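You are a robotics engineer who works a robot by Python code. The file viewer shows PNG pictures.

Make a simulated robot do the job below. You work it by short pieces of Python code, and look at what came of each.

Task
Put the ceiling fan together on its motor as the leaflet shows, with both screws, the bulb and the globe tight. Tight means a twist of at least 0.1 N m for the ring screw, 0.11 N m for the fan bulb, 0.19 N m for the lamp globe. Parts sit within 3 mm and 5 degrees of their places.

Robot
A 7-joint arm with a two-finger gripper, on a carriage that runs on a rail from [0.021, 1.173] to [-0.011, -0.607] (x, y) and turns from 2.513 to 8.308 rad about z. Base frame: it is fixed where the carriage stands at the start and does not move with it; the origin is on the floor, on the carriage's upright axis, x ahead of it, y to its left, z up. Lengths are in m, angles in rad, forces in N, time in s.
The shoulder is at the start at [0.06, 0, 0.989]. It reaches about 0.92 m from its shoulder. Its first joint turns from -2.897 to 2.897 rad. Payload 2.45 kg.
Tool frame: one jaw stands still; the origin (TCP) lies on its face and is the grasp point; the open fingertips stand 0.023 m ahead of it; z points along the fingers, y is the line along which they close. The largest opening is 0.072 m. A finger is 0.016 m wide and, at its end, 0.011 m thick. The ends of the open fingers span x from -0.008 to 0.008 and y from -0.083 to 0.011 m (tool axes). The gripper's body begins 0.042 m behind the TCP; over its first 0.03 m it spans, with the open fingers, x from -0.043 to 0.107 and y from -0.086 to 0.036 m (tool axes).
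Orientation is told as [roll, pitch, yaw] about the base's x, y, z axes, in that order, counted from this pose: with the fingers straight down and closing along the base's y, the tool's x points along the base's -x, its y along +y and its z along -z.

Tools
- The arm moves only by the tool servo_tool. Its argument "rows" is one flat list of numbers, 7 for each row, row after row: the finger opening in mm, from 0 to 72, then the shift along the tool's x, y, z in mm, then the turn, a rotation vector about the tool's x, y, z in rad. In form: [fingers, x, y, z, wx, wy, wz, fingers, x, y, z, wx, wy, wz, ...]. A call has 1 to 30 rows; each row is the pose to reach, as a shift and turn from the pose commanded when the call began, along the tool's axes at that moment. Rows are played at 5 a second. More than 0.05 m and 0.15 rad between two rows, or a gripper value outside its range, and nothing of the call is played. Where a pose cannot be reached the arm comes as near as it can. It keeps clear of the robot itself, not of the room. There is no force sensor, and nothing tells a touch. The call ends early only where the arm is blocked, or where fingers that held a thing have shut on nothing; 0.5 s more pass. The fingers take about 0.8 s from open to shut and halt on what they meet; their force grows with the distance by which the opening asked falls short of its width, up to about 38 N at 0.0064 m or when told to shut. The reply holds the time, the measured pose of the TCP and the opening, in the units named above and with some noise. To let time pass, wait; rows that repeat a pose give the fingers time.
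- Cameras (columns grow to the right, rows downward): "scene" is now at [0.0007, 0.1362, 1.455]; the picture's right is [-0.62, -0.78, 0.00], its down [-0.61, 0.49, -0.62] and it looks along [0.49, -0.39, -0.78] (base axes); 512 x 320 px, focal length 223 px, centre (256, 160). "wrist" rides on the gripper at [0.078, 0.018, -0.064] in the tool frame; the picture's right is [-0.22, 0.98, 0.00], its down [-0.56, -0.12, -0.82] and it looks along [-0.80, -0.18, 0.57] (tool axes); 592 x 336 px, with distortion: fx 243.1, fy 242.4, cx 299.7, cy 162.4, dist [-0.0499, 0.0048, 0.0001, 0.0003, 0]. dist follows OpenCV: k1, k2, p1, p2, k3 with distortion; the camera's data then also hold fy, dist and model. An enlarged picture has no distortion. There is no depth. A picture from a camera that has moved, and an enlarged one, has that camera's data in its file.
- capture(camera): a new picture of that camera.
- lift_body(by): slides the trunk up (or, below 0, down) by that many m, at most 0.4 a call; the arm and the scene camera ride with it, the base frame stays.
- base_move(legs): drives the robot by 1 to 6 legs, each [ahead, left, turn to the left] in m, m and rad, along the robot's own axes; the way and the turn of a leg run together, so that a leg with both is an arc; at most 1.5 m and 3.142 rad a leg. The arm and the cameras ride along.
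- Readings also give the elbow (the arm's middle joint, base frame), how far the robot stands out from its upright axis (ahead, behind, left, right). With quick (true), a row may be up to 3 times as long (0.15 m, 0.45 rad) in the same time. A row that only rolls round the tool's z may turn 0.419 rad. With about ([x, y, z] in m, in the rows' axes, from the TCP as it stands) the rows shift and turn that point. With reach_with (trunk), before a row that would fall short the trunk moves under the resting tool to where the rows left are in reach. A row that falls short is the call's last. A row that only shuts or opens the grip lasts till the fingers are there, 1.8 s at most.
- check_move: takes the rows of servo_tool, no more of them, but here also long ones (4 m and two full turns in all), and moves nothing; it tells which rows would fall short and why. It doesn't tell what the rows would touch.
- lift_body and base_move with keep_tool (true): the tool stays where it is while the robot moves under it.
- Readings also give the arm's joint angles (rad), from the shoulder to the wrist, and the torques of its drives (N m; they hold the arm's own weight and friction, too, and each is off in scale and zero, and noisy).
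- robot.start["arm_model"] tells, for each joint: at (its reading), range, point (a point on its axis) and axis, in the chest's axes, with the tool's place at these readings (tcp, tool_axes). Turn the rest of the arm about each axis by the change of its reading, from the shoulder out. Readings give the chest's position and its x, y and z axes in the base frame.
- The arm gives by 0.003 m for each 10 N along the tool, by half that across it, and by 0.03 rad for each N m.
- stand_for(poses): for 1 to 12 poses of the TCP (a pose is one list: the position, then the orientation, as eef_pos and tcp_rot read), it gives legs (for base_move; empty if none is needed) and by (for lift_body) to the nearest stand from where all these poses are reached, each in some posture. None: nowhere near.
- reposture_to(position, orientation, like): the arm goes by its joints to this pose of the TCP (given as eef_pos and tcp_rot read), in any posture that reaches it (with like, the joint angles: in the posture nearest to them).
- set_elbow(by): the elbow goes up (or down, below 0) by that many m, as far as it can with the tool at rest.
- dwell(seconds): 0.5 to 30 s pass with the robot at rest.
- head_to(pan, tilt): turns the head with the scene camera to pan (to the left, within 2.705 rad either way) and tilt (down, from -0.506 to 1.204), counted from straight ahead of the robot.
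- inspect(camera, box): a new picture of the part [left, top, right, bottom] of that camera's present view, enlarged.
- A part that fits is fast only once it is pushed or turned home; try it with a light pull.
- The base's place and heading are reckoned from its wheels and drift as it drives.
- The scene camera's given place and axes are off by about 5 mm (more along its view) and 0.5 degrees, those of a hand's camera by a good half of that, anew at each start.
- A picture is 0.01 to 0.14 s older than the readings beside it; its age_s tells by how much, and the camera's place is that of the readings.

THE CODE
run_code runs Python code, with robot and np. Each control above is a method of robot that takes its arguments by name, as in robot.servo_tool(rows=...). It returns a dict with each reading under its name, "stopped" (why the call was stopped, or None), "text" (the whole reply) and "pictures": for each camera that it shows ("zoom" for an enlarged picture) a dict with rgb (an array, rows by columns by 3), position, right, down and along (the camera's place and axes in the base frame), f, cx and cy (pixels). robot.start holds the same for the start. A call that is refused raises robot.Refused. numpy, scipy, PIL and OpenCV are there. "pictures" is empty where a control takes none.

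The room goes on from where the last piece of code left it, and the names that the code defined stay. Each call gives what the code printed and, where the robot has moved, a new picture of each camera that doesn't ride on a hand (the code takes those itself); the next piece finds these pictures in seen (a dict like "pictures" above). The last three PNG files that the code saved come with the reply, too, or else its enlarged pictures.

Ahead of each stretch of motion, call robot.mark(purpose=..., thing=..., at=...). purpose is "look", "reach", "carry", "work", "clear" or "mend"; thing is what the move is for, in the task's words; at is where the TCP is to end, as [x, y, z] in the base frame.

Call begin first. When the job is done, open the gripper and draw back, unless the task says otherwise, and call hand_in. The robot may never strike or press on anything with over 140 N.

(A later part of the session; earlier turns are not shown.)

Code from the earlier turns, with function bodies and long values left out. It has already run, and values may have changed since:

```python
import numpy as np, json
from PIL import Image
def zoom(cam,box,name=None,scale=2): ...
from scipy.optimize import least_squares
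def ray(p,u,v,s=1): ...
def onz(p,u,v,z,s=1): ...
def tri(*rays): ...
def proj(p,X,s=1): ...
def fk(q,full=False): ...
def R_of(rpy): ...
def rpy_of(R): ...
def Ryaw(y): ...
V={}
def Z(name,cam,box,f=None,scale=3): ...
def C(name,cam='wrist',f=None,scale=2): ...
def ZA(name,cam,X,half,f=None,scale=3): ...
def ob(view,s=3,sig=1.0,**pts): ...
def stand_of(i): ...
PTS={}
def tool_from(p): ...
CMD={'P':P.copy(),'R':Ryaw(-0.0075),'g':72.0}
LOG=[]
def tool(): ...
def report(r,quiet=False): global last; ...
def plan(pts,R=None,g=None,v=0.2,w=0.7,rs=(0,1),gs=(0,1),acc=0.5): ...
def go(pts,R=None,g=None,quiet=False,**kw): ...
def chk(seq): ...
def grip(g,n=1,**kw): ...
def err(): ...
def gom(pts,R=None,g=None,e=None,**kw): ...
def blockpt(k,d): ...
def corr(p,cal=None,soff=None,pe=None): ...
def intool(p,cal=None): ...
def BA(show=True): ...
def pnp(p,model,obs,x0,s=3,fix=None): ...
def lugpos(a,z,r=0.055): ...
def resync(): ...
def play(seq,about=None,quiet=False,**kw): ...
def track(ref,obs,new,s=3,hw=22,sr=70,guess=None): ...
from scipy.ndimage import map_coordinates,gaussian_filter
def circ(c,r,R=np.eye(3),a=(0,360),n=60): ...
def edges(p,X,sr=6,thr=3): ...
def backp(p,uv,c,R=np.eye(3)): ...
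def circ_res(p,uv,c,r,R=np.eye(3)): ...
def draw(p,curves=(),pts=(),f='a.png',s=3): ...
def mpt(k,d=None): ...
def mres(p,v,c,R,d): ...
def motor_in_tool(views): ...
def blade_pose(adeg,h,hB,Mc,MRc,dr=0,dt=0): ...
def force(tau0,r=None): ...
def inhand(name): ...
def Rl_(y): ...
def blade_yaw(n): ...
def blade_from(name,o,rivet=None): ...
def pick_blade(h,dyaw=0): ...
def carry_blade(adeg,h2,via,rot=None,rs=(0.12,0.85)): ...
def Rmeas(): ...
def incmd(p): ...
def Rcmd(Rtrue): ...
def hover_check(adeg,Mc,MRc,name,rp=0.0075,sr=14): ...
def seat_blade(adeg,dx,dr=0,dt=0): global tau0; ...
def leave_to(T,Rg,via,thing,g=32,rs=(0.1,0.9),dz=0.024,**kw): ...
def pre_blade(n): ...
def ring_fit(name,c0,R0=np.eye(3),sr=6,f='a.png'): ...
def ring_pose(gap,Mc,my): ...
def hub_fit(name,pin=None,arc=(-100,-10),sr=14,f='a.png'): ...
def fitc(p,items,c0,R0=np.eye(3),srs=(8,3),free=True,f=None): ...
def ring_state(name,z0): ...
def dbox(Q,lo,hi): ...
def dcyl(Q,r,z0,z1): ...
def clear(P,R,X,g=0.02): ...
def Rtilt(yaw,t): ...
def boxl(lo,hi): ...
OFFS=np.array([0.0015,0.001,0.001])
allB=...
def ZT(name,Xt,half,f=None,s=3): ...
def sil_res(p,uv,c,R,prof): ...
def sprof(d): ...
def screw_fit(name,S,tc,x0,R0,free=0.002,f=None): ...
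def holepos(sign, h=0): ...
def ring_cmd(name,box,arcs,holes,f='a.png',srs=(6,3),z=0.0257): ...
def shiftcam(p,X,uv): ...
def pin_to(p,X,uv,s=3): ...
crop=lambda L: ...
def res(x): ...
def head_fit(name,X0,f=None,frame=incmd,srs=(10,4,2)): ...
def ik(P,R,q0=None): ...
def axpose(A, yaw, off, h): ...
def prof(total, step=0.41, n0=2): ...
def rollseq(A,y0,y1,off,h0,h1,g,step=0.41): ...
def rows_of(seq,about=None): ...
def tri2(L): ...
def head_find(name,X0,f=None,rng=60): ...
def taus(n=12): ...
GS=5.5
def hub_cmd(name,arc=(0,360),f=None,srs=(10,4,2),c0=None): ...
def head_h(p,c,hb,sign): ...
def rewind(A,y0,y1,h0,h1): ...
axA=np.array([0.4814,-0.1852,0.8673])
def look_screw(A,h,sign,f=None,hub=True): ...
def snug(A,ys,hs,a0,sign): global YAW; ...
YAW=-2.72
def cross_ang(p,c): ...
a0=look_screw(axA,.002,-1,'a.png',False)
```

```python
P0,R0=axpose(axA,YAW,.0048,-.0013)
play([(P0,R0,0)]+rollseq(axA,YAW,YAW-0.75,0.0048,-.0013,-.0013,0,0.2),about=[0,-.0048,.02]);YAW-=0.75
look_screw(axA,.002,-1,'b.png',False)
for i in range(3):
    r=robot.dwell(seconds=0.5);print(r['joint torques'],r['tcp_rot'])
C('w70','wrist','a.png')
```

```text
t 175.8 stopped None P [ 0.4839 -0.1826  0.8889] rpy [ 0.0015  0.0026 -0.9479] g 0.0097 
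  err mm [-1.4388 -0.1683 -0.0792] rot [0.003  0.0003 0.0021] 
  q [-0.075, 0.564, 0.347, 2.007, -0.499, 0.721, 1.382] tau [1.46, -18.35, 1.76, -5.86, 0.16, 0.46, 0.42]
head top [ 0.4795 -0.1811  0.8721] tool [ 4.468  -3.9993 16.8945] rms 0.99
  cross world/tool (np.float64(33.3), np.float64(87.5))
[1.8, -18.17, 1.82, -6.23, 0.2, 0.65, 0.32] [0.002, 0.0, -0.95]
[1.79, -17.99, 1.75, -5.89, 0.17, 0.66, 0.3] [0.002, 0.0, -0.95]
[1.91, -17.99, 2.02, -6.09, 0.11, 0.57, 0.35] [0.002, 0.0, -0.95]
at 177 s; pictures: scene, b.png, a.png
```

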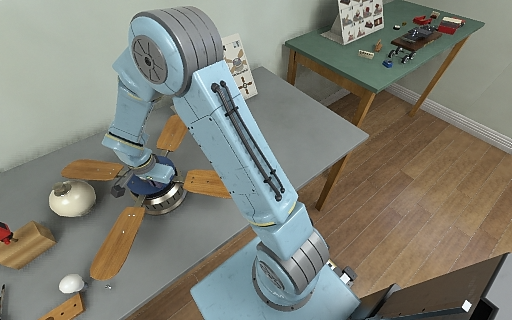

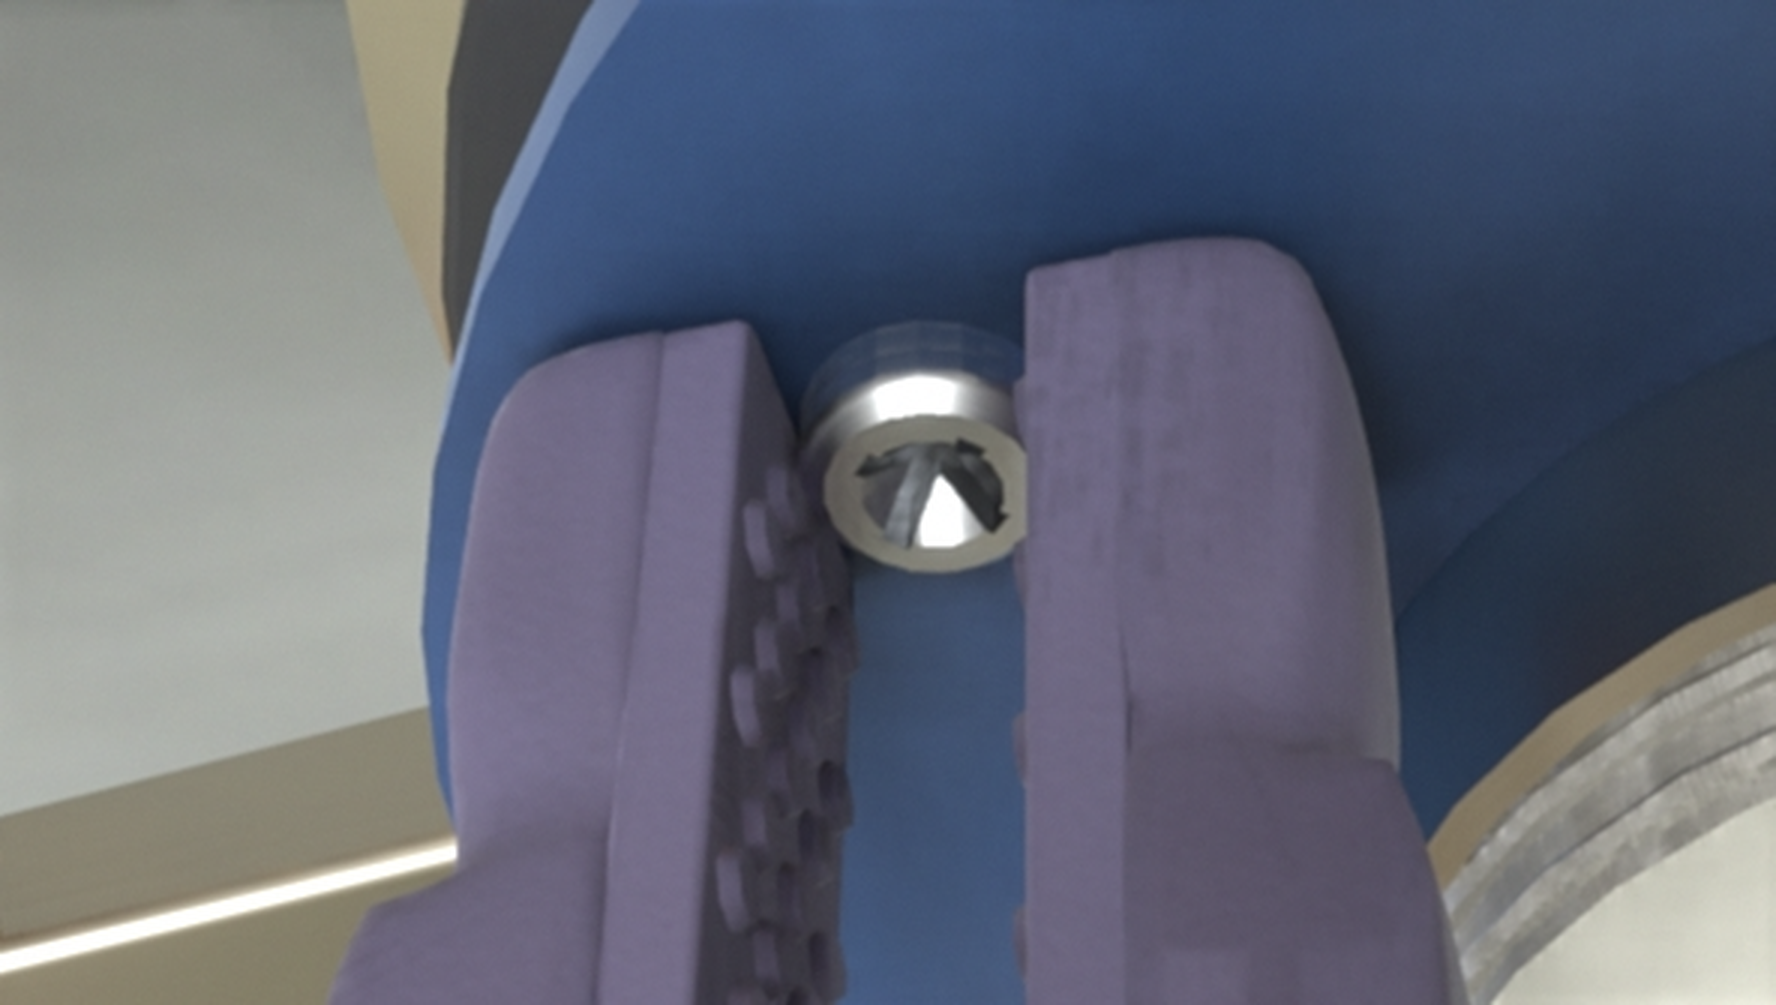

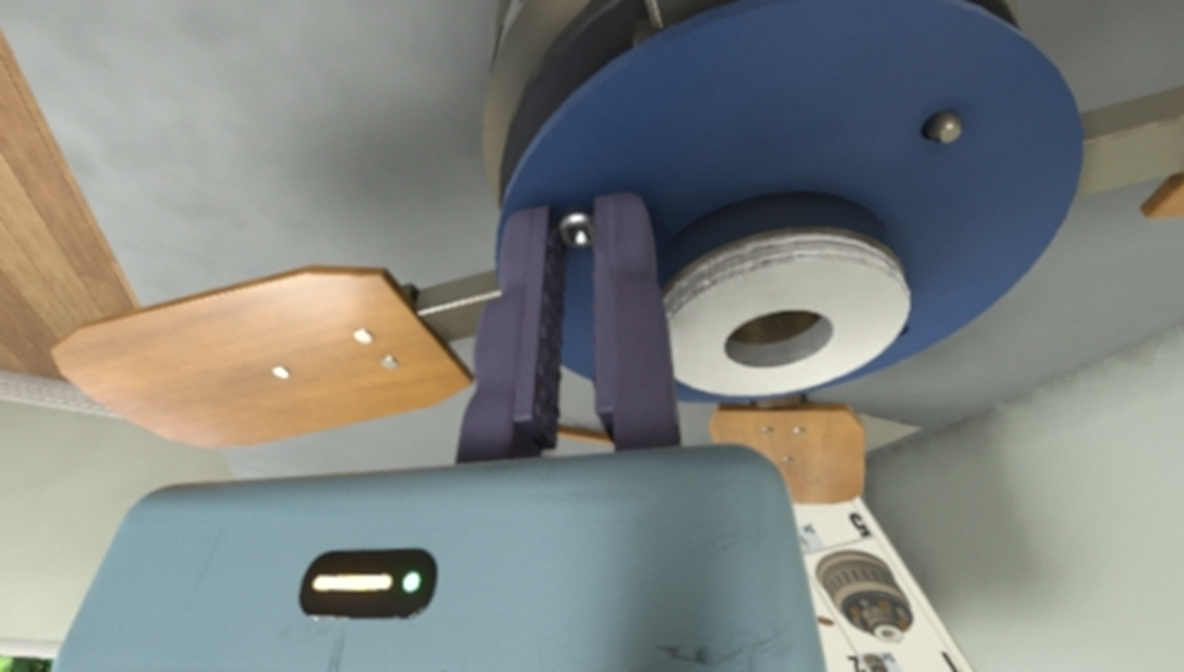

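```python
def creep(A,off,h,g,ds):
    global YAW
    ys=YAW-np.cumsum(ds);r=play([(*axpose(A,y,off,h),g) for y in ys],about=[0,-off,.02],quiet=True);YAW=ys[-1]
    print(r['time'],r['stopped'],'tau',r['joint torques'],'yaw lag',round((r['tcp_rot'][2]-YAW+np.pi)%(2*np.pi)-np.pi,4),'g',r['grip_width']);return r['joint torques'][6]
creep(axA,.0048,-.0013,0,[.08,.12,.06,.02,.012,.012])
creep(axA,.0048,-.0013,0,[.012]*3)
ZT('w71a',np.array([0,-.007,.02]),0.02,'a.png')
```

```text
178.7 None tau [1.85, -19.06, 0.58, -7.98, 0.03, -0.06, 0.42] yaw lag 0.004 g 0.0095
179.5 None tau [2.08, -18.95, 0.51, -8.27, 0.03, -0.09, 0.44] yaw lag 0.007 g 0.0095
at 180 s; pictures: scene, a.png
```

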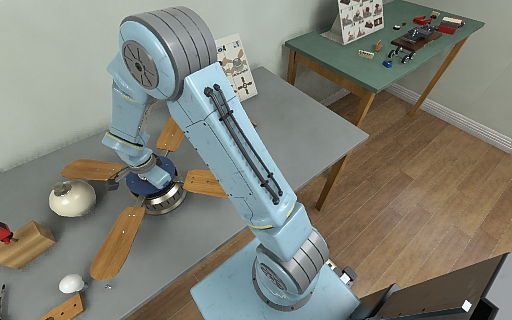

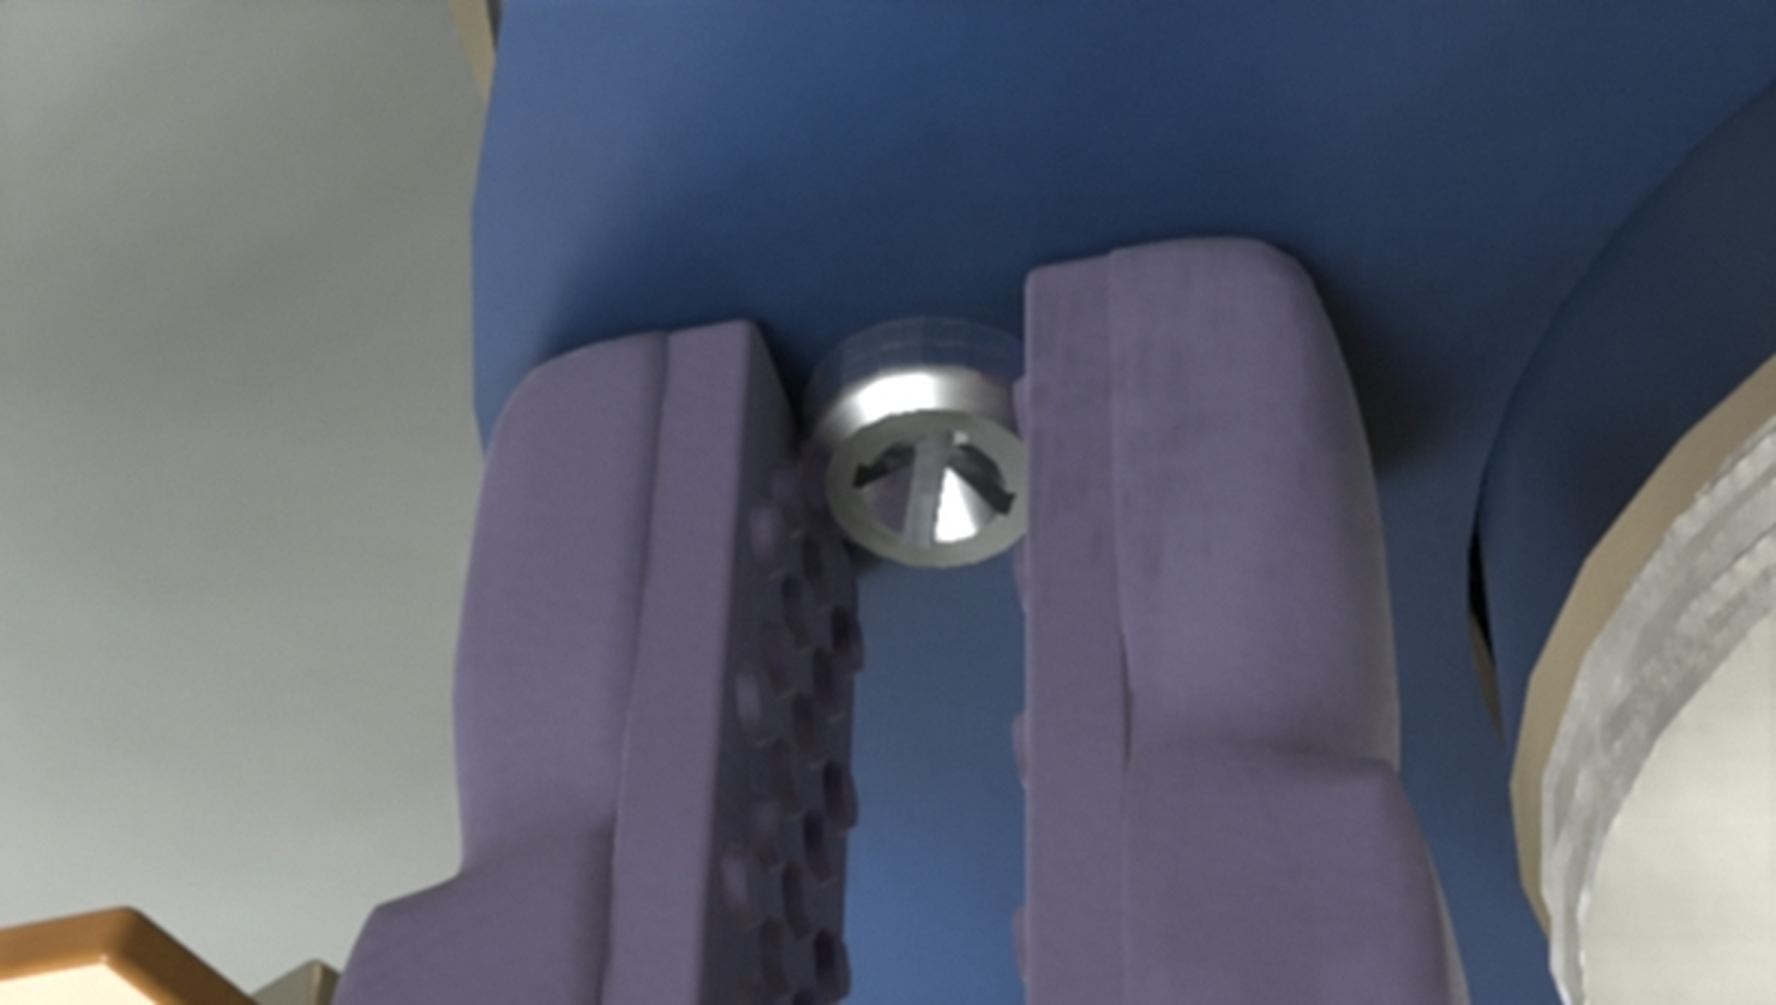

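```python
creep(axA,.0048,-.0013,0,[.025]*3)
creep(axA,.0048,-.0013,0,[.05]*3)
creep(axA,.0048,-.0013,0,[.15]*3)
ZT('w72a',np.array([0,-.007,.02]),0.02,'a.png');print(YAW)
print([(l[0]['time'],l[0]['joint torques'][6]) for l in LOG[-75:]])
```

```text
180.3 None tau [1.71, -18.3, 0.91, -9.54, 0.09, -0.49, 0.42] yaw lag 0.007 g 0.0095
181.2 None tau [1.6, -18.57, 0.74, -8.53, 0.11, -0.24, 0.42] yaw lag 0.005 g 0.0096
182.1 None tau [1.44, -19.04, 0.44, -8.66, 0.19, -0.25, 0.41] yaw lag 0.002 g 0.0096
-1.965
[(5.2, 0.36), (7.1, 0.36), (8.6, 0.31), (9.9, 0.32), (12.0, 0.34), (13.7, 0.36), (15.1, 0.27), (16.4, 0.27), (21.1, 0.28), (23.5, 0.26), (25.2, 0.35), (25.9, 0.23), (26.8, 0.35), (28.0, 0.35), (29.2, 0.28), (30.1, 0.39), (30.6, 0.35), (36.1, 0.34), (38.0, 0.32), (44.0, 0.28), (45.8, 0.3), (46.7, 0.36), (50.4, 0.32), (52.4, 0.3), (58.2, 0.25), (60.0, 0.33), (61.1, 0.35), (66.3, 0.32), (68.3, 0.3), (73.4, 0.27), (75.4, 0.24), (76.4, 0.29), (80.0, 0.31), (82.2, 0.3), (83.3, 0.28), (88.2, 0.3), (89.0, 0.34), (89.4, 0.31), (90.0, 0.31), (92.0, 0.37), (93.8, 0.35), (95.5, 0.33), (101.6, 0.27), (103.0, 0.21), (103.9, 0.28), (108.4, 0.27), (109.3, 0.23), (110.8, 0.26), (112.3, 0.24), (113.8, 0.36), (116.4, 0.31), (117.3, 0.34), (120.9, 0.3), (127.1, 0.29), (130.9, 0.29), (137.8, 0.31), (141.6, 0.4), (148.5, 0.31), (152.4, 0.27), (159.2, 0.28), (160.6, 0.38), (162.0, 0.32), (163.5, 0.35), (164.6, 0.32), (165.3, 0.34), (171.3, 0.33), (172.7, 0.34), (174.2, 0.43), (175.8, 0.42), (178.7, 0.42), (179.5, 0.44), (180.3, 0.42), (181.2, 0.42), (182.1, 0.41)]
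at 182 s; pictures: scene, a.png
```

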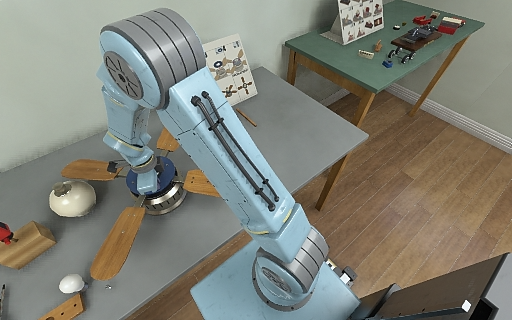

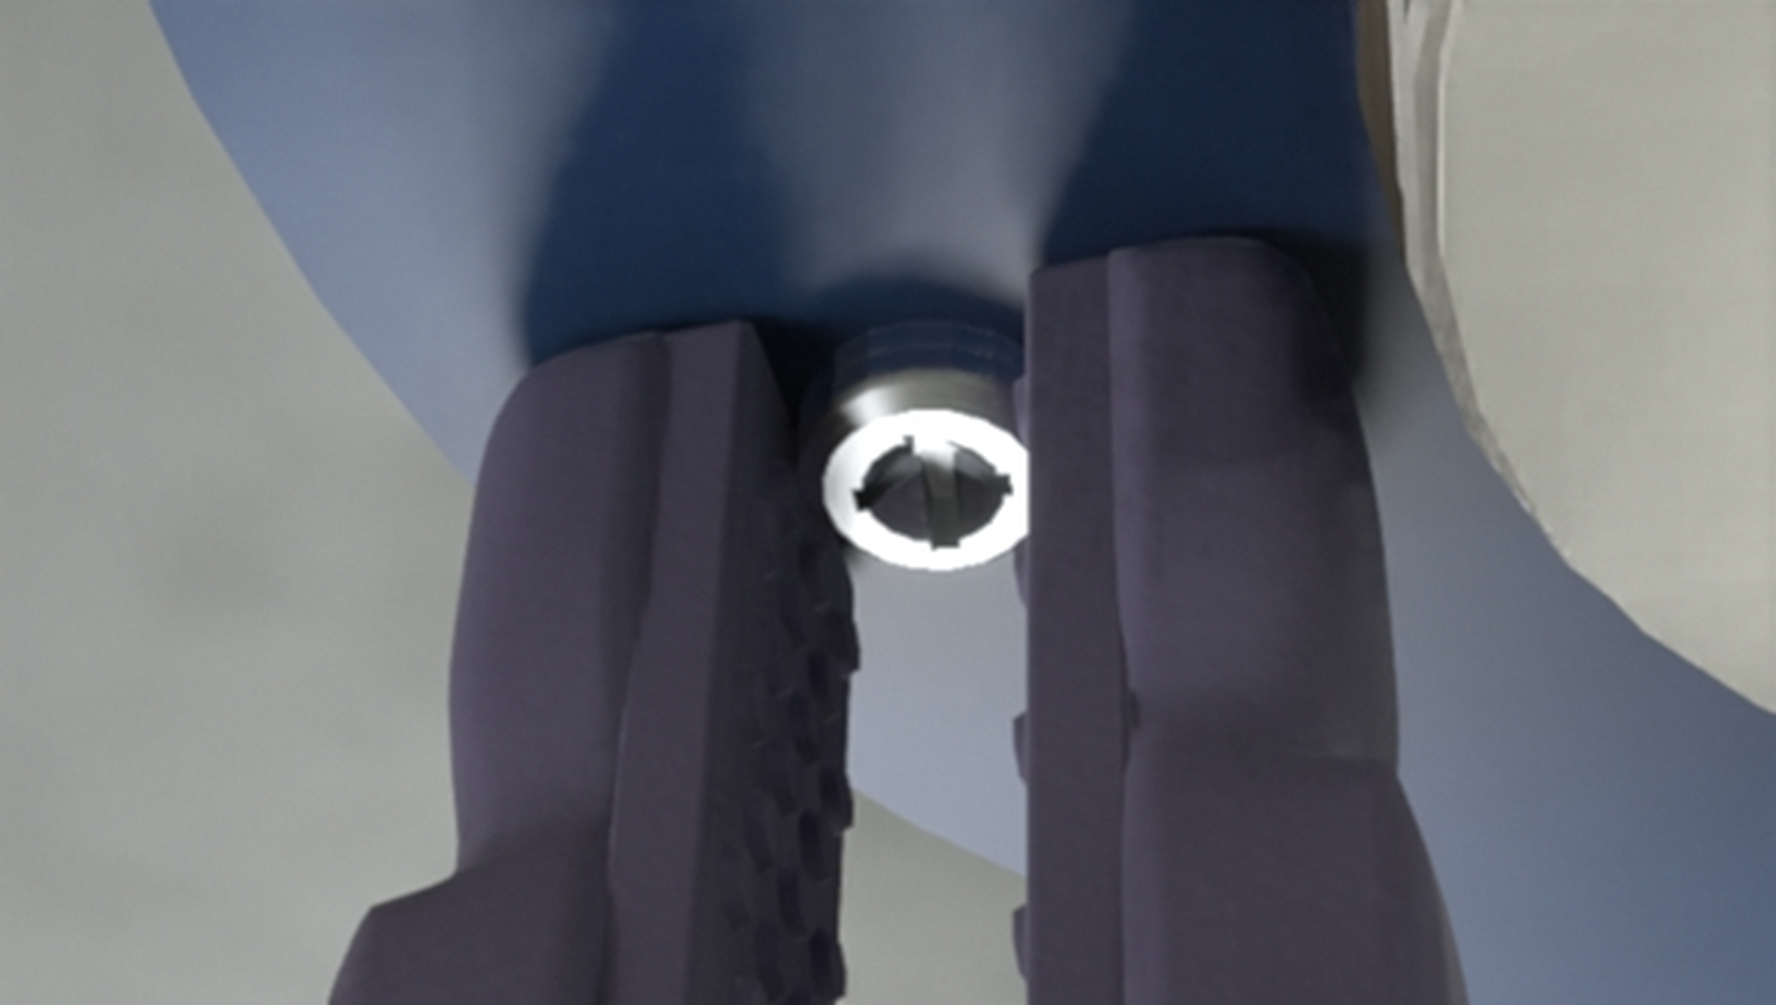

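```python
ZA('s73','scene',PTS['sB']+[0.02,0.02,0.02],0.08,'a.png')
print(np.shape(allB),OFFS if 'OFFS' in globals() else None,PTS.keys())
sB=PTS['sB']
for yaw in (-40,-50,-60,-70,-80,-90,-100,-112):
    out=[]
    for t in (20,24,28,32,36):
        R=Rtilt(np.radians(yaw),np.radians(t));P=sB+[0,0,-.0027]-R@np.array([0,-.0048,.0195])
        out.append(min(clear(P-R[:,2]*d,R,allB) for d in (0,.02,.04,.08)))
    print(yaw,np.array(out)*1e3)
```

```text
(1920, 3) [0.0015 0.001  0.001 ] dict_keys(['b1h', 'b1l', 'b1r', 'b1t', 'b2h', 'b2l', 'b2r', 'b2t', 'b3h', 'b3l', 'b3r', 'b3t', 'b4t', 'db', 'dc', 'dh', 'h1', 'h2', 'h3', 'h4', 'pin1', 'pin2', 'postA', 'postB', 'sA', 'sB', 'sock', 'b3c1', 'b3c2', 'b3c3', 'b3c4', 'b4h', 'b4l', 'b4r', 'gk'])
-40 [-9.5407 -5.1811 -1.0331  4.0473  9.1009]
-50 [-7.3782 -2.5886  2.5404  7.6739 12.6369]
-60 [-5.0155  0.2001  5.2053 10.4068 16.0137]
-70 [-4.5754  0.628   5.6188 10.859  16.4741]
-80 [-4.4247  0.7745  5.7604 11.0141 16.6318]
-90 [-4.5679  0.6352  5.6258 10.8667 16.4819]
-100 [-5.9826 -1.8387  3.1177  8.6608 14.3565]
-112 [-8.4325 -4.5624 -1.0755  3.9992  9.6558]
at 182 s; pictures: a.png
```

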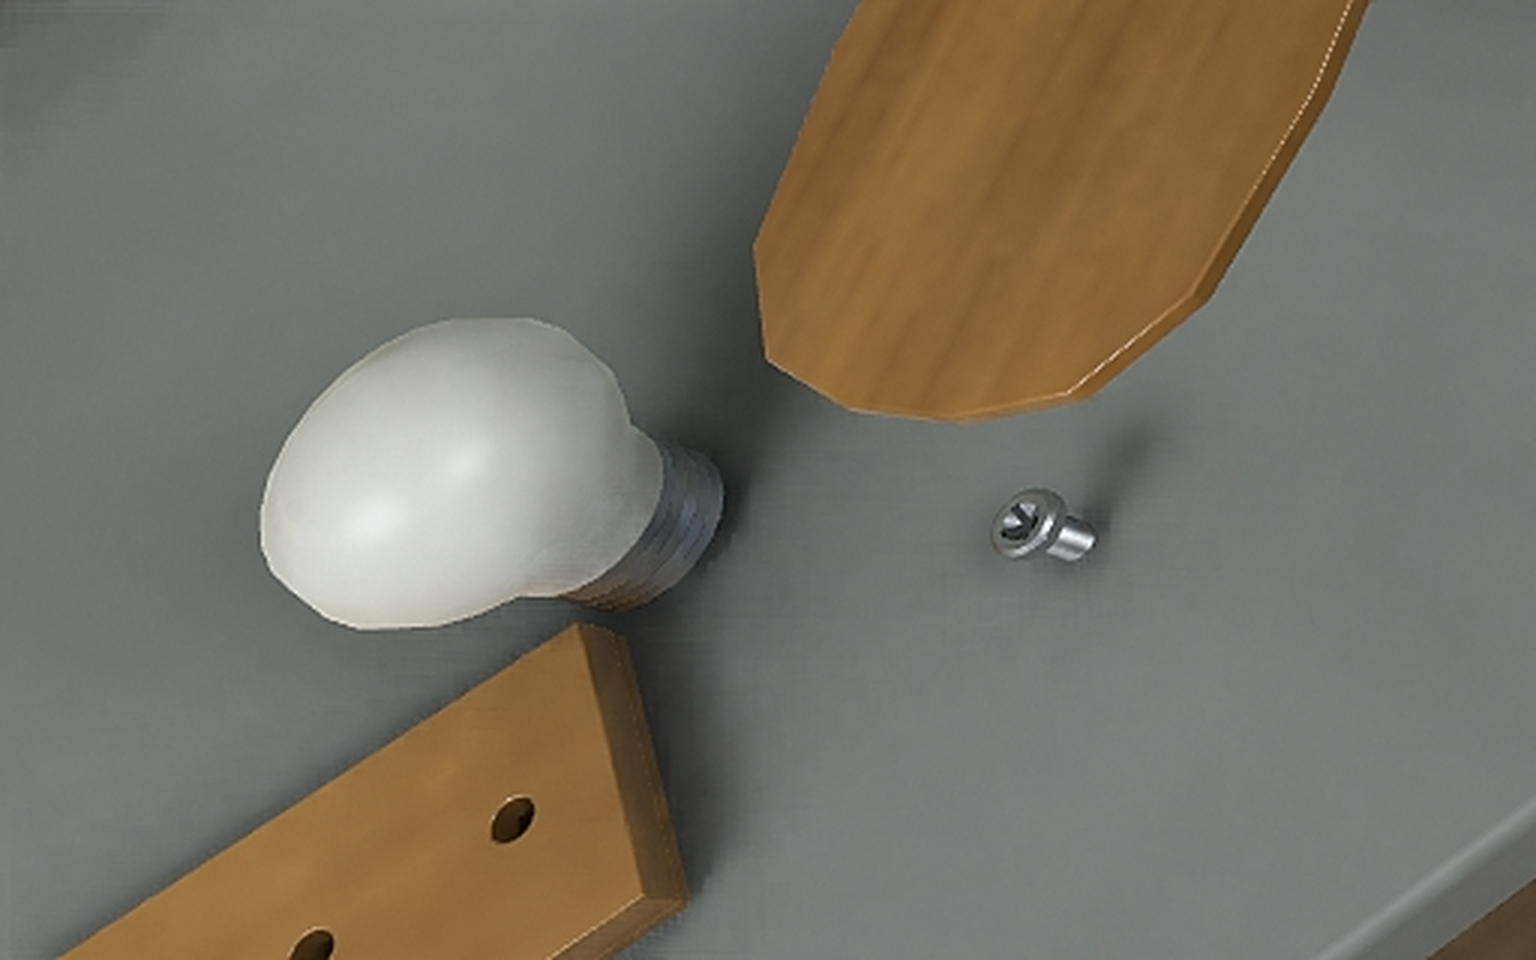

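```python
ps=corr(V['s73']);print(proj(ps,sB,3))
bulb0=np.array([0.3895,0.118,0.795])
draw(ps,[allB[i:i+1] for i in range(0,1920,6)]+[circ(bulb0,.024),circ([*bulb0[:2],.742],.013),sB[None]],[],'a.png')
Image.fromarray(V['w41b']['rgb']).resize((1776,1005),Image.LANCZOS).save('b.png')
```

```text
[[1021.5224  521.7379]]
at 182 s; pictures: a.png, b.png
```

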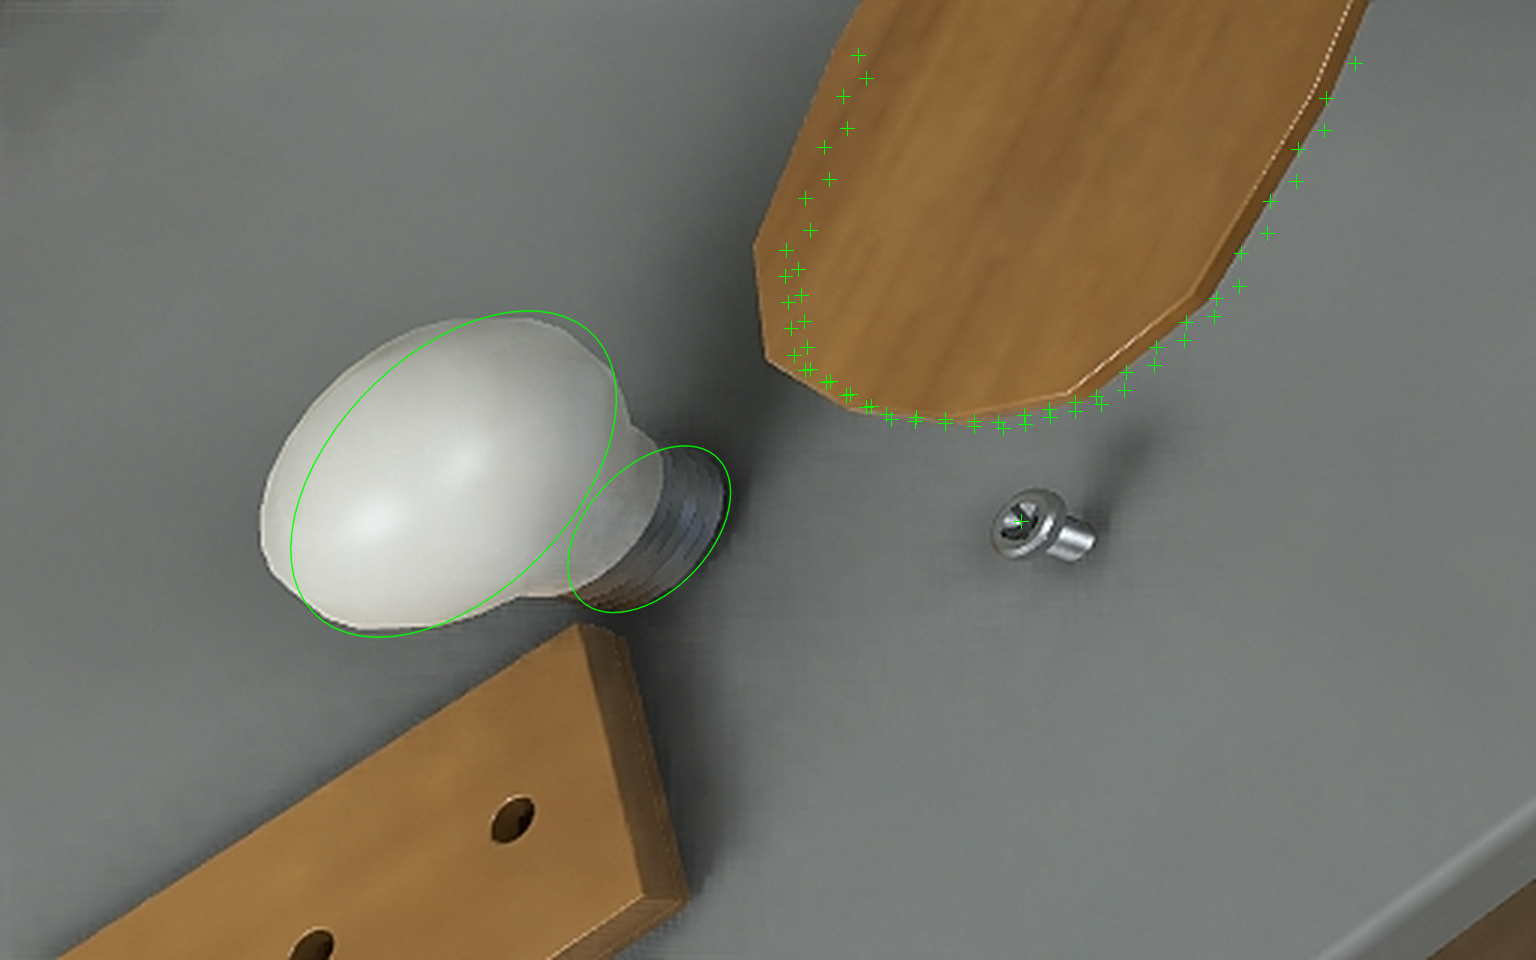

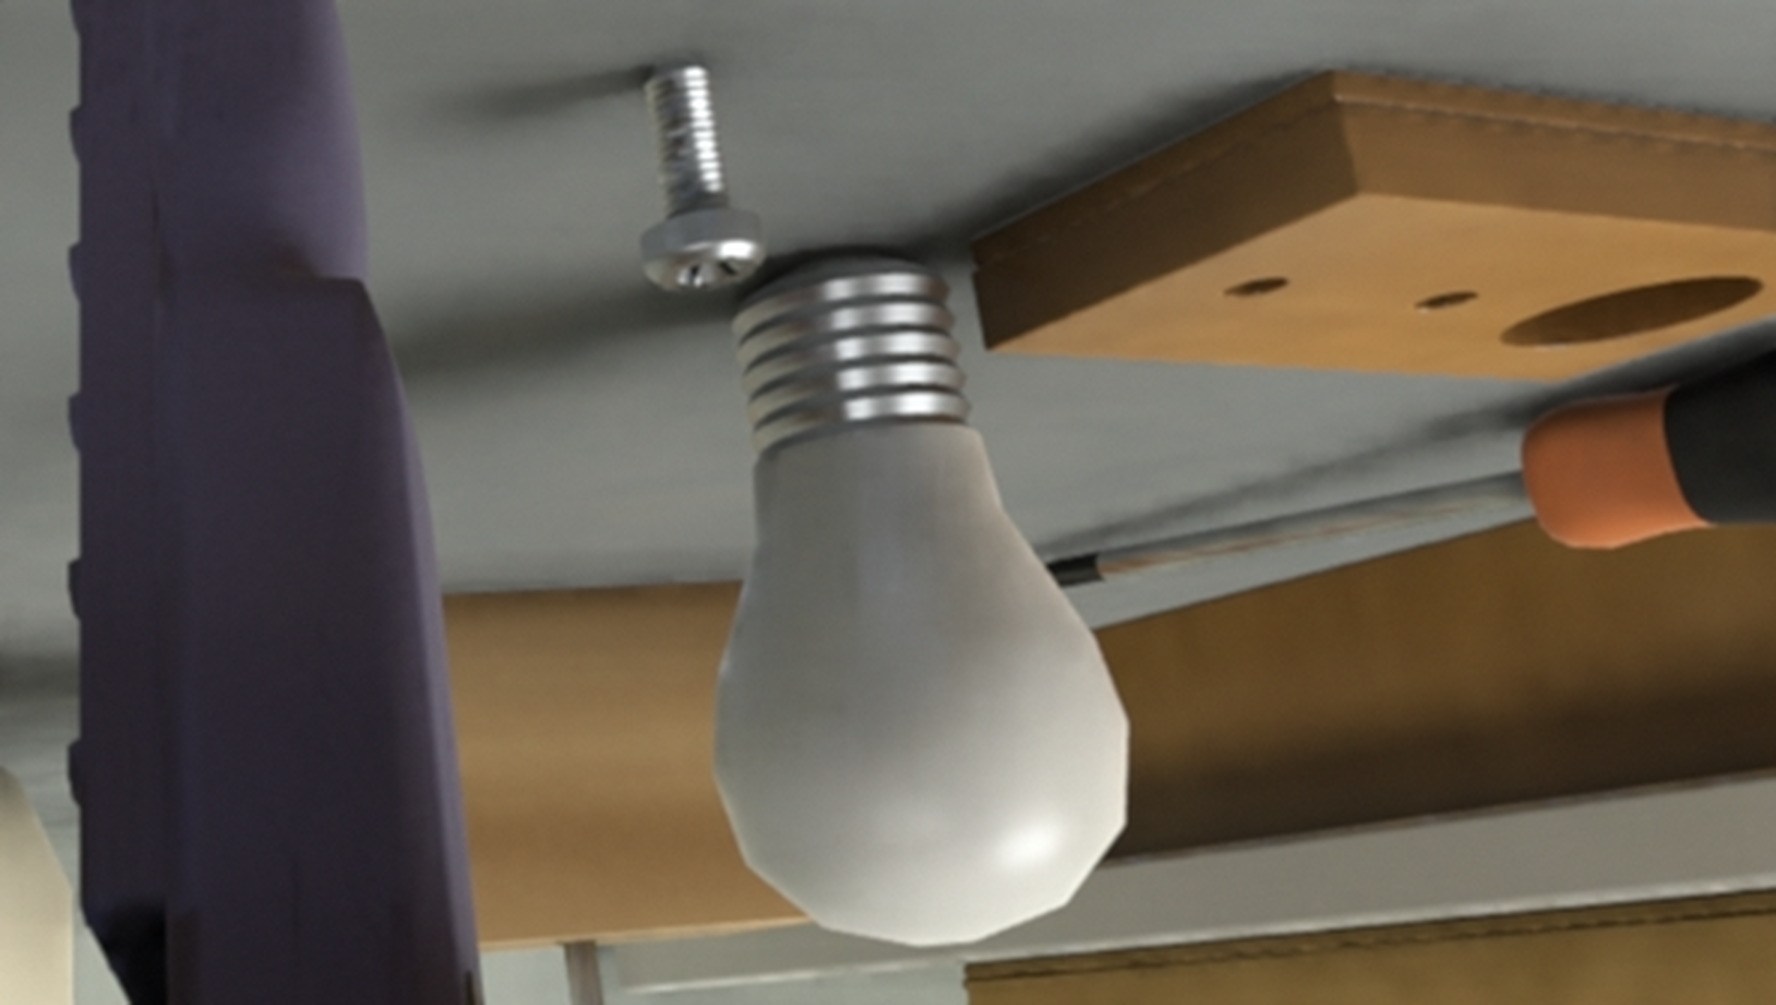

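```python
pb=corr(V['w41b'])
Sb=np.array([(733,325),(738,355),(744,385),(750,418),(755,470),(758,545),(740,610),(722,675),(715,765),(745,860),(822,925),(915,945),(975,940),(1068,903),(1127,815),(1128,722),(1090,630),(1045,565),(1003,507),(980,435),(970,410),(962,348),(948,288),(860,259),(800,270)])/3
Sc=np.array([(261,520),(268,568),(310,605),(360,629),(440,622),(517,598),(560,597),(610,610),(660,592),(700,555),(723,500),(712,462),(665,444),(632,425),(622,378),(590,340),(535,319),(460,319),(390,342),(330,385),(280,450)])/3
pr0=np.array([(0.009,0),(0.013,0.003),(0.013,0.021),(0.0137,0.0212),(0.0145,0.031),(0.02,0.046),(0.0225,0.056),(0.021,0.066),(0.0145,0.075),(0.004,0.079)])
def res(x):
    c=np.array([x[0],x[1],.7395]);pr=pr0+x[2:].reshape(-1,2)
    return np.concatenate([sil_res(pb,Sb,c,np.eye(3),pr)/2e-4,sil_res(ps,Sc,c,np.eye(3),pr)/3e-4,x[2:]/.002])
s=least_squares(res,np.r_[.3895,.118,np.zeros(20)],x_scale=1e-3,loss='soft_l1');BP=pr0+s.x[2:].reshape(-1,2);Bc=np.array([*s.x[:2],.7395])
print(Bc,BP*1e3,s.fun.round(1))
bulbX=np.vstack([circ(Bc+[0,0,z],r,n=30) for r,z in BP])
blk=[onz(ps,u,v,z,3) if False else None for u,v,z in []]
def onz3(p,u,v,z): o,d=ray(p,u,v,3);return o+d*(z-o[2])/d[2]
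def tri3(L):
    A=np.zeros((3,3));b=np.zeros(3)
    for p,u,v in L:
        o,d=ray(p,u,v,3);M=np.eye(3)-np.outer(d,d);A+=M;b+=M@o
    return np.linalg.solve(A,b)
k1=tri3([(ps,580,624),(pb,986,349)]);k2=tri3([(ps,641,893),(pb,1358,193)]);k3=onz3(pb,1550,378,k1[2]);print(k1,k2,k3)
blkX=np.array([k1+(k2-k1)*a+(k3-k1)*b for a in np.linspace(0,1,12) for b in np.linspace(0,1,30)])
allB2=np.vstack([allB,allB+[0,0,.007]])
for yaw in (-50,-55,-60,-65,-70):
  for t in (28,31,34):
    R=Rtilt(np.radians(yaw),np.radians(t));P=sB+[0,0,-.0027]-R@np.array([0,-.0048,.0195])
    print(yaw,t,[round(1e3*min(clear(P-R[:,2]*d,R,X) for d in (0,.01,.02,.04,.06,.08,.1)),1) for X in (allB2,bulbX,blkX)],ik(P,R)[0])
```

```text
[0.3895 0.1185 0.7395] [[ 8.9365  0.462 ]
 [12.6883  3.0845]
 [12.8655 20.983 ]
 [13.5602 21.276 ]
 [14.3375 31.1293]
 [19.986  46.085 ]
 [22.6439 55.99  ]
 [21.1302 65.8307]
 [14.5739 75.0799]
 [ 4.0104 80.1867]] [ -0.4  -0.9  -1.8  -2.6  -5.3  -5.8  -5.   -2.2   0.2   3.9   2.5   4.8   5.    3.    3.8   4.2   1.5  -1.1  -3.8  -3.3  -2.5   0.1  -1.3 -11.5
 -11.5   1.3   1.1   0.1   0.7   1.4   0.2  -1.8  -0.8  -1.4  -0.7  -0.2  -0.2  -1.6  -1.3   4.9   3.7   1.2  -0.3   1.1   1.3   0.9  -0.    0.2
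  -0.2   0.   -0.1  -0.   -0.1   0.   -0.1   0.1  -0.    0.    0.1  -0.    0.1  -0.1   0.    0.    0.    0.6]
[0.3744 0.1254 0.7546] [0.3262 0.1271 0.7541] [0.3757 0.2224 0.7546]
-50 28 [np.float64(2.5), np.float64(17.6), np.float64(30.9)] [-1.1531  0.9036 -0.0425  1.7863 -0.8386  0.8888  2.2588]
-50 31 [np.float64(6.4), np.float64(17.8), np.float64(27.2)] [-1.1837  0.9198 -0.0635  1.7694 -0.8653  0.9356  2.2662]
-50 34 [np.float64(10.1), np.float64(18.0), np.float64(23.8)] [-1.2127  0.9372 -0.0836  1.752  -0.891   0.9832  2.2708]
-55 28 [np.float64(4.4), np.float64(14.8), np.float64(24.4)] [-1.1398  0.9132 -0.0348  1.758  -0.807   0.9368  2.2761]
-55 31 [np.float64(8.2), np.float64(14.8), np.float64(20.4)] [-1.1681  0.9302 -0.0541  1.7383 -0.8337  0.9878  2.2787]
-55 34 [np.float64(11.9), np.float64(14.9), np.float64(16.7)] [-1.1951  0.9483 -0.0728  1.7182 -0.8595  1.0392  2.2786]
-60 28 [np.float64(5.2), np.float64(11.6), np.float64(16.8)] [-1.1267  0.9227 -0.0288  1.7306 -0.7763  0.9823  2.2959]
-60 31 [np.float64(9.0), np.float64(11.6), np.float64(12.5)] [-1.153   0.9405 -0.0466  1.7082 -0.8031  1.0374  2.294 ]
-60 34 [np.float64(13.2), np.float64(11.6), np.float64(8.6)] [-1.1781  0.9594 -0.0639  1.6854 -0.8291  1.0926  2.2894]
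-65 28 [np.float64(5.4), np.float64(8.2), np.float64(12.4)] [-1.1138  0.932  -0.024   1.7044 -0.7462  1.0254  2.318 ]
-65 31 [np.float64(9.3), np.float64(8.1), np.float64(5.8)] [-1.1381  0.9507 -0.0405  1.6793 -0.7733  1.0844  2.3119]
-65 34 [np.float64(13.5), np.float64(8.1), np.float64(0.1)] [-1.1613  0.9704 -0.0567  1.6539 -0.7998  1.1434  2.3031]
-70 28 [np.float64(5.6), np.float64(4.6), np.float64(12.3)] [-1.1009  0.9409 -0.0203  1.6795 -0.7165  1.066   2.3423]
-70 31 [np.float64(9.5), np.float64(4.6), np.float64(5.8)] [-1.1233  0.9605 -0.0355  1.6519 -0.744   1.1287  2.3323]
-70 34 [np.float64(13.6), np.float64(4.6), np.float64(-0.3)] [-1.1447  0.981  -0.0507  1.6239 -0.7711  1.1914  2.3197]
at 182 s; pictures: none, as the robot has not moved
```

```python
RB=Rtilt(np.radians(-56),np.radians(32));hT=np.array([.0025,-.0048,.019])
PB=sB+OFFS+[0,0,-.0027]-RB@hT
Ph=PB-RB[:,2]*0.022+RB[:,1]*0.005
sv=dict(CMD);P1,R1=axpose(axA,YAW,.0072,.0005)
pre=[(CMD['P'],CMD['R'],15),(P1,R1,15)]
CMD.update(P=P1,R=R1,g=15)
seq=plan([P1+[0,0,.05],[0.37,0.0,0.95],Ph-RB[:,2]*0.135,Ph-RB[:,2]*0.06,Ph],RB,22,v=0.2,rs=(0.08,0.65),gs=(0.15,1));CMD.update(sv)
XX=np.vstack([allB2,bulbX,blkX])
print([round(1e3*clear(P-OFFS,R,XX,g/1e3)) for P,R,g in seq]);chk(pre+seq)
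```

```text
[-1, 4, 32, 47, 50, 52, 53, 54, 53, 48, 52, 61, 61, 38, 25, 23, 18]
19 every row is in reach
at 182 s; pictures: scene
```

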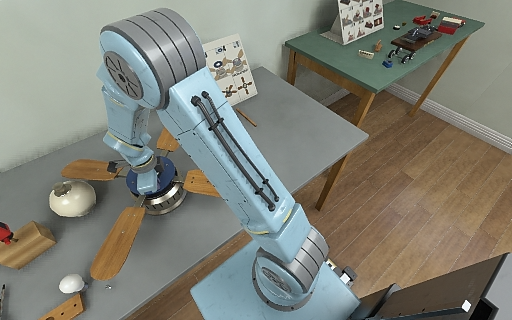

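```python
robot.mark(purpose='reach',thing='ring screw',at=[float(x) for x in PB])
play(pre+seq)
C('w74','wrist','a.png')
ZT('w74a',CMD['R'].T@(sB+OFFS-CMD['P'])+[0,0,-.003],0.022,'b.png')
ZA('s74','scene',axA+[0.03,0,0],0.06,'c.png')
```

```text
t 186.8 stopped None P [0.3382 0.0823 0.7925] rpy [-0.0021 -0.5583 -0.9762] g 0.0217 
  err mm [-0.6439 -0.2528 -1.7152] rot [-0.0008  0.0016  0.0001] 
  q [-1.072, 0.918, 0.105, 1.686, -0.995, 1.155, 2.316] tau [1.21, -23.11, 1.05, -6.94, -0.06, 0.26, 0.26]
at 187 s; pictures: scene, a.png, b.png, c.png
```

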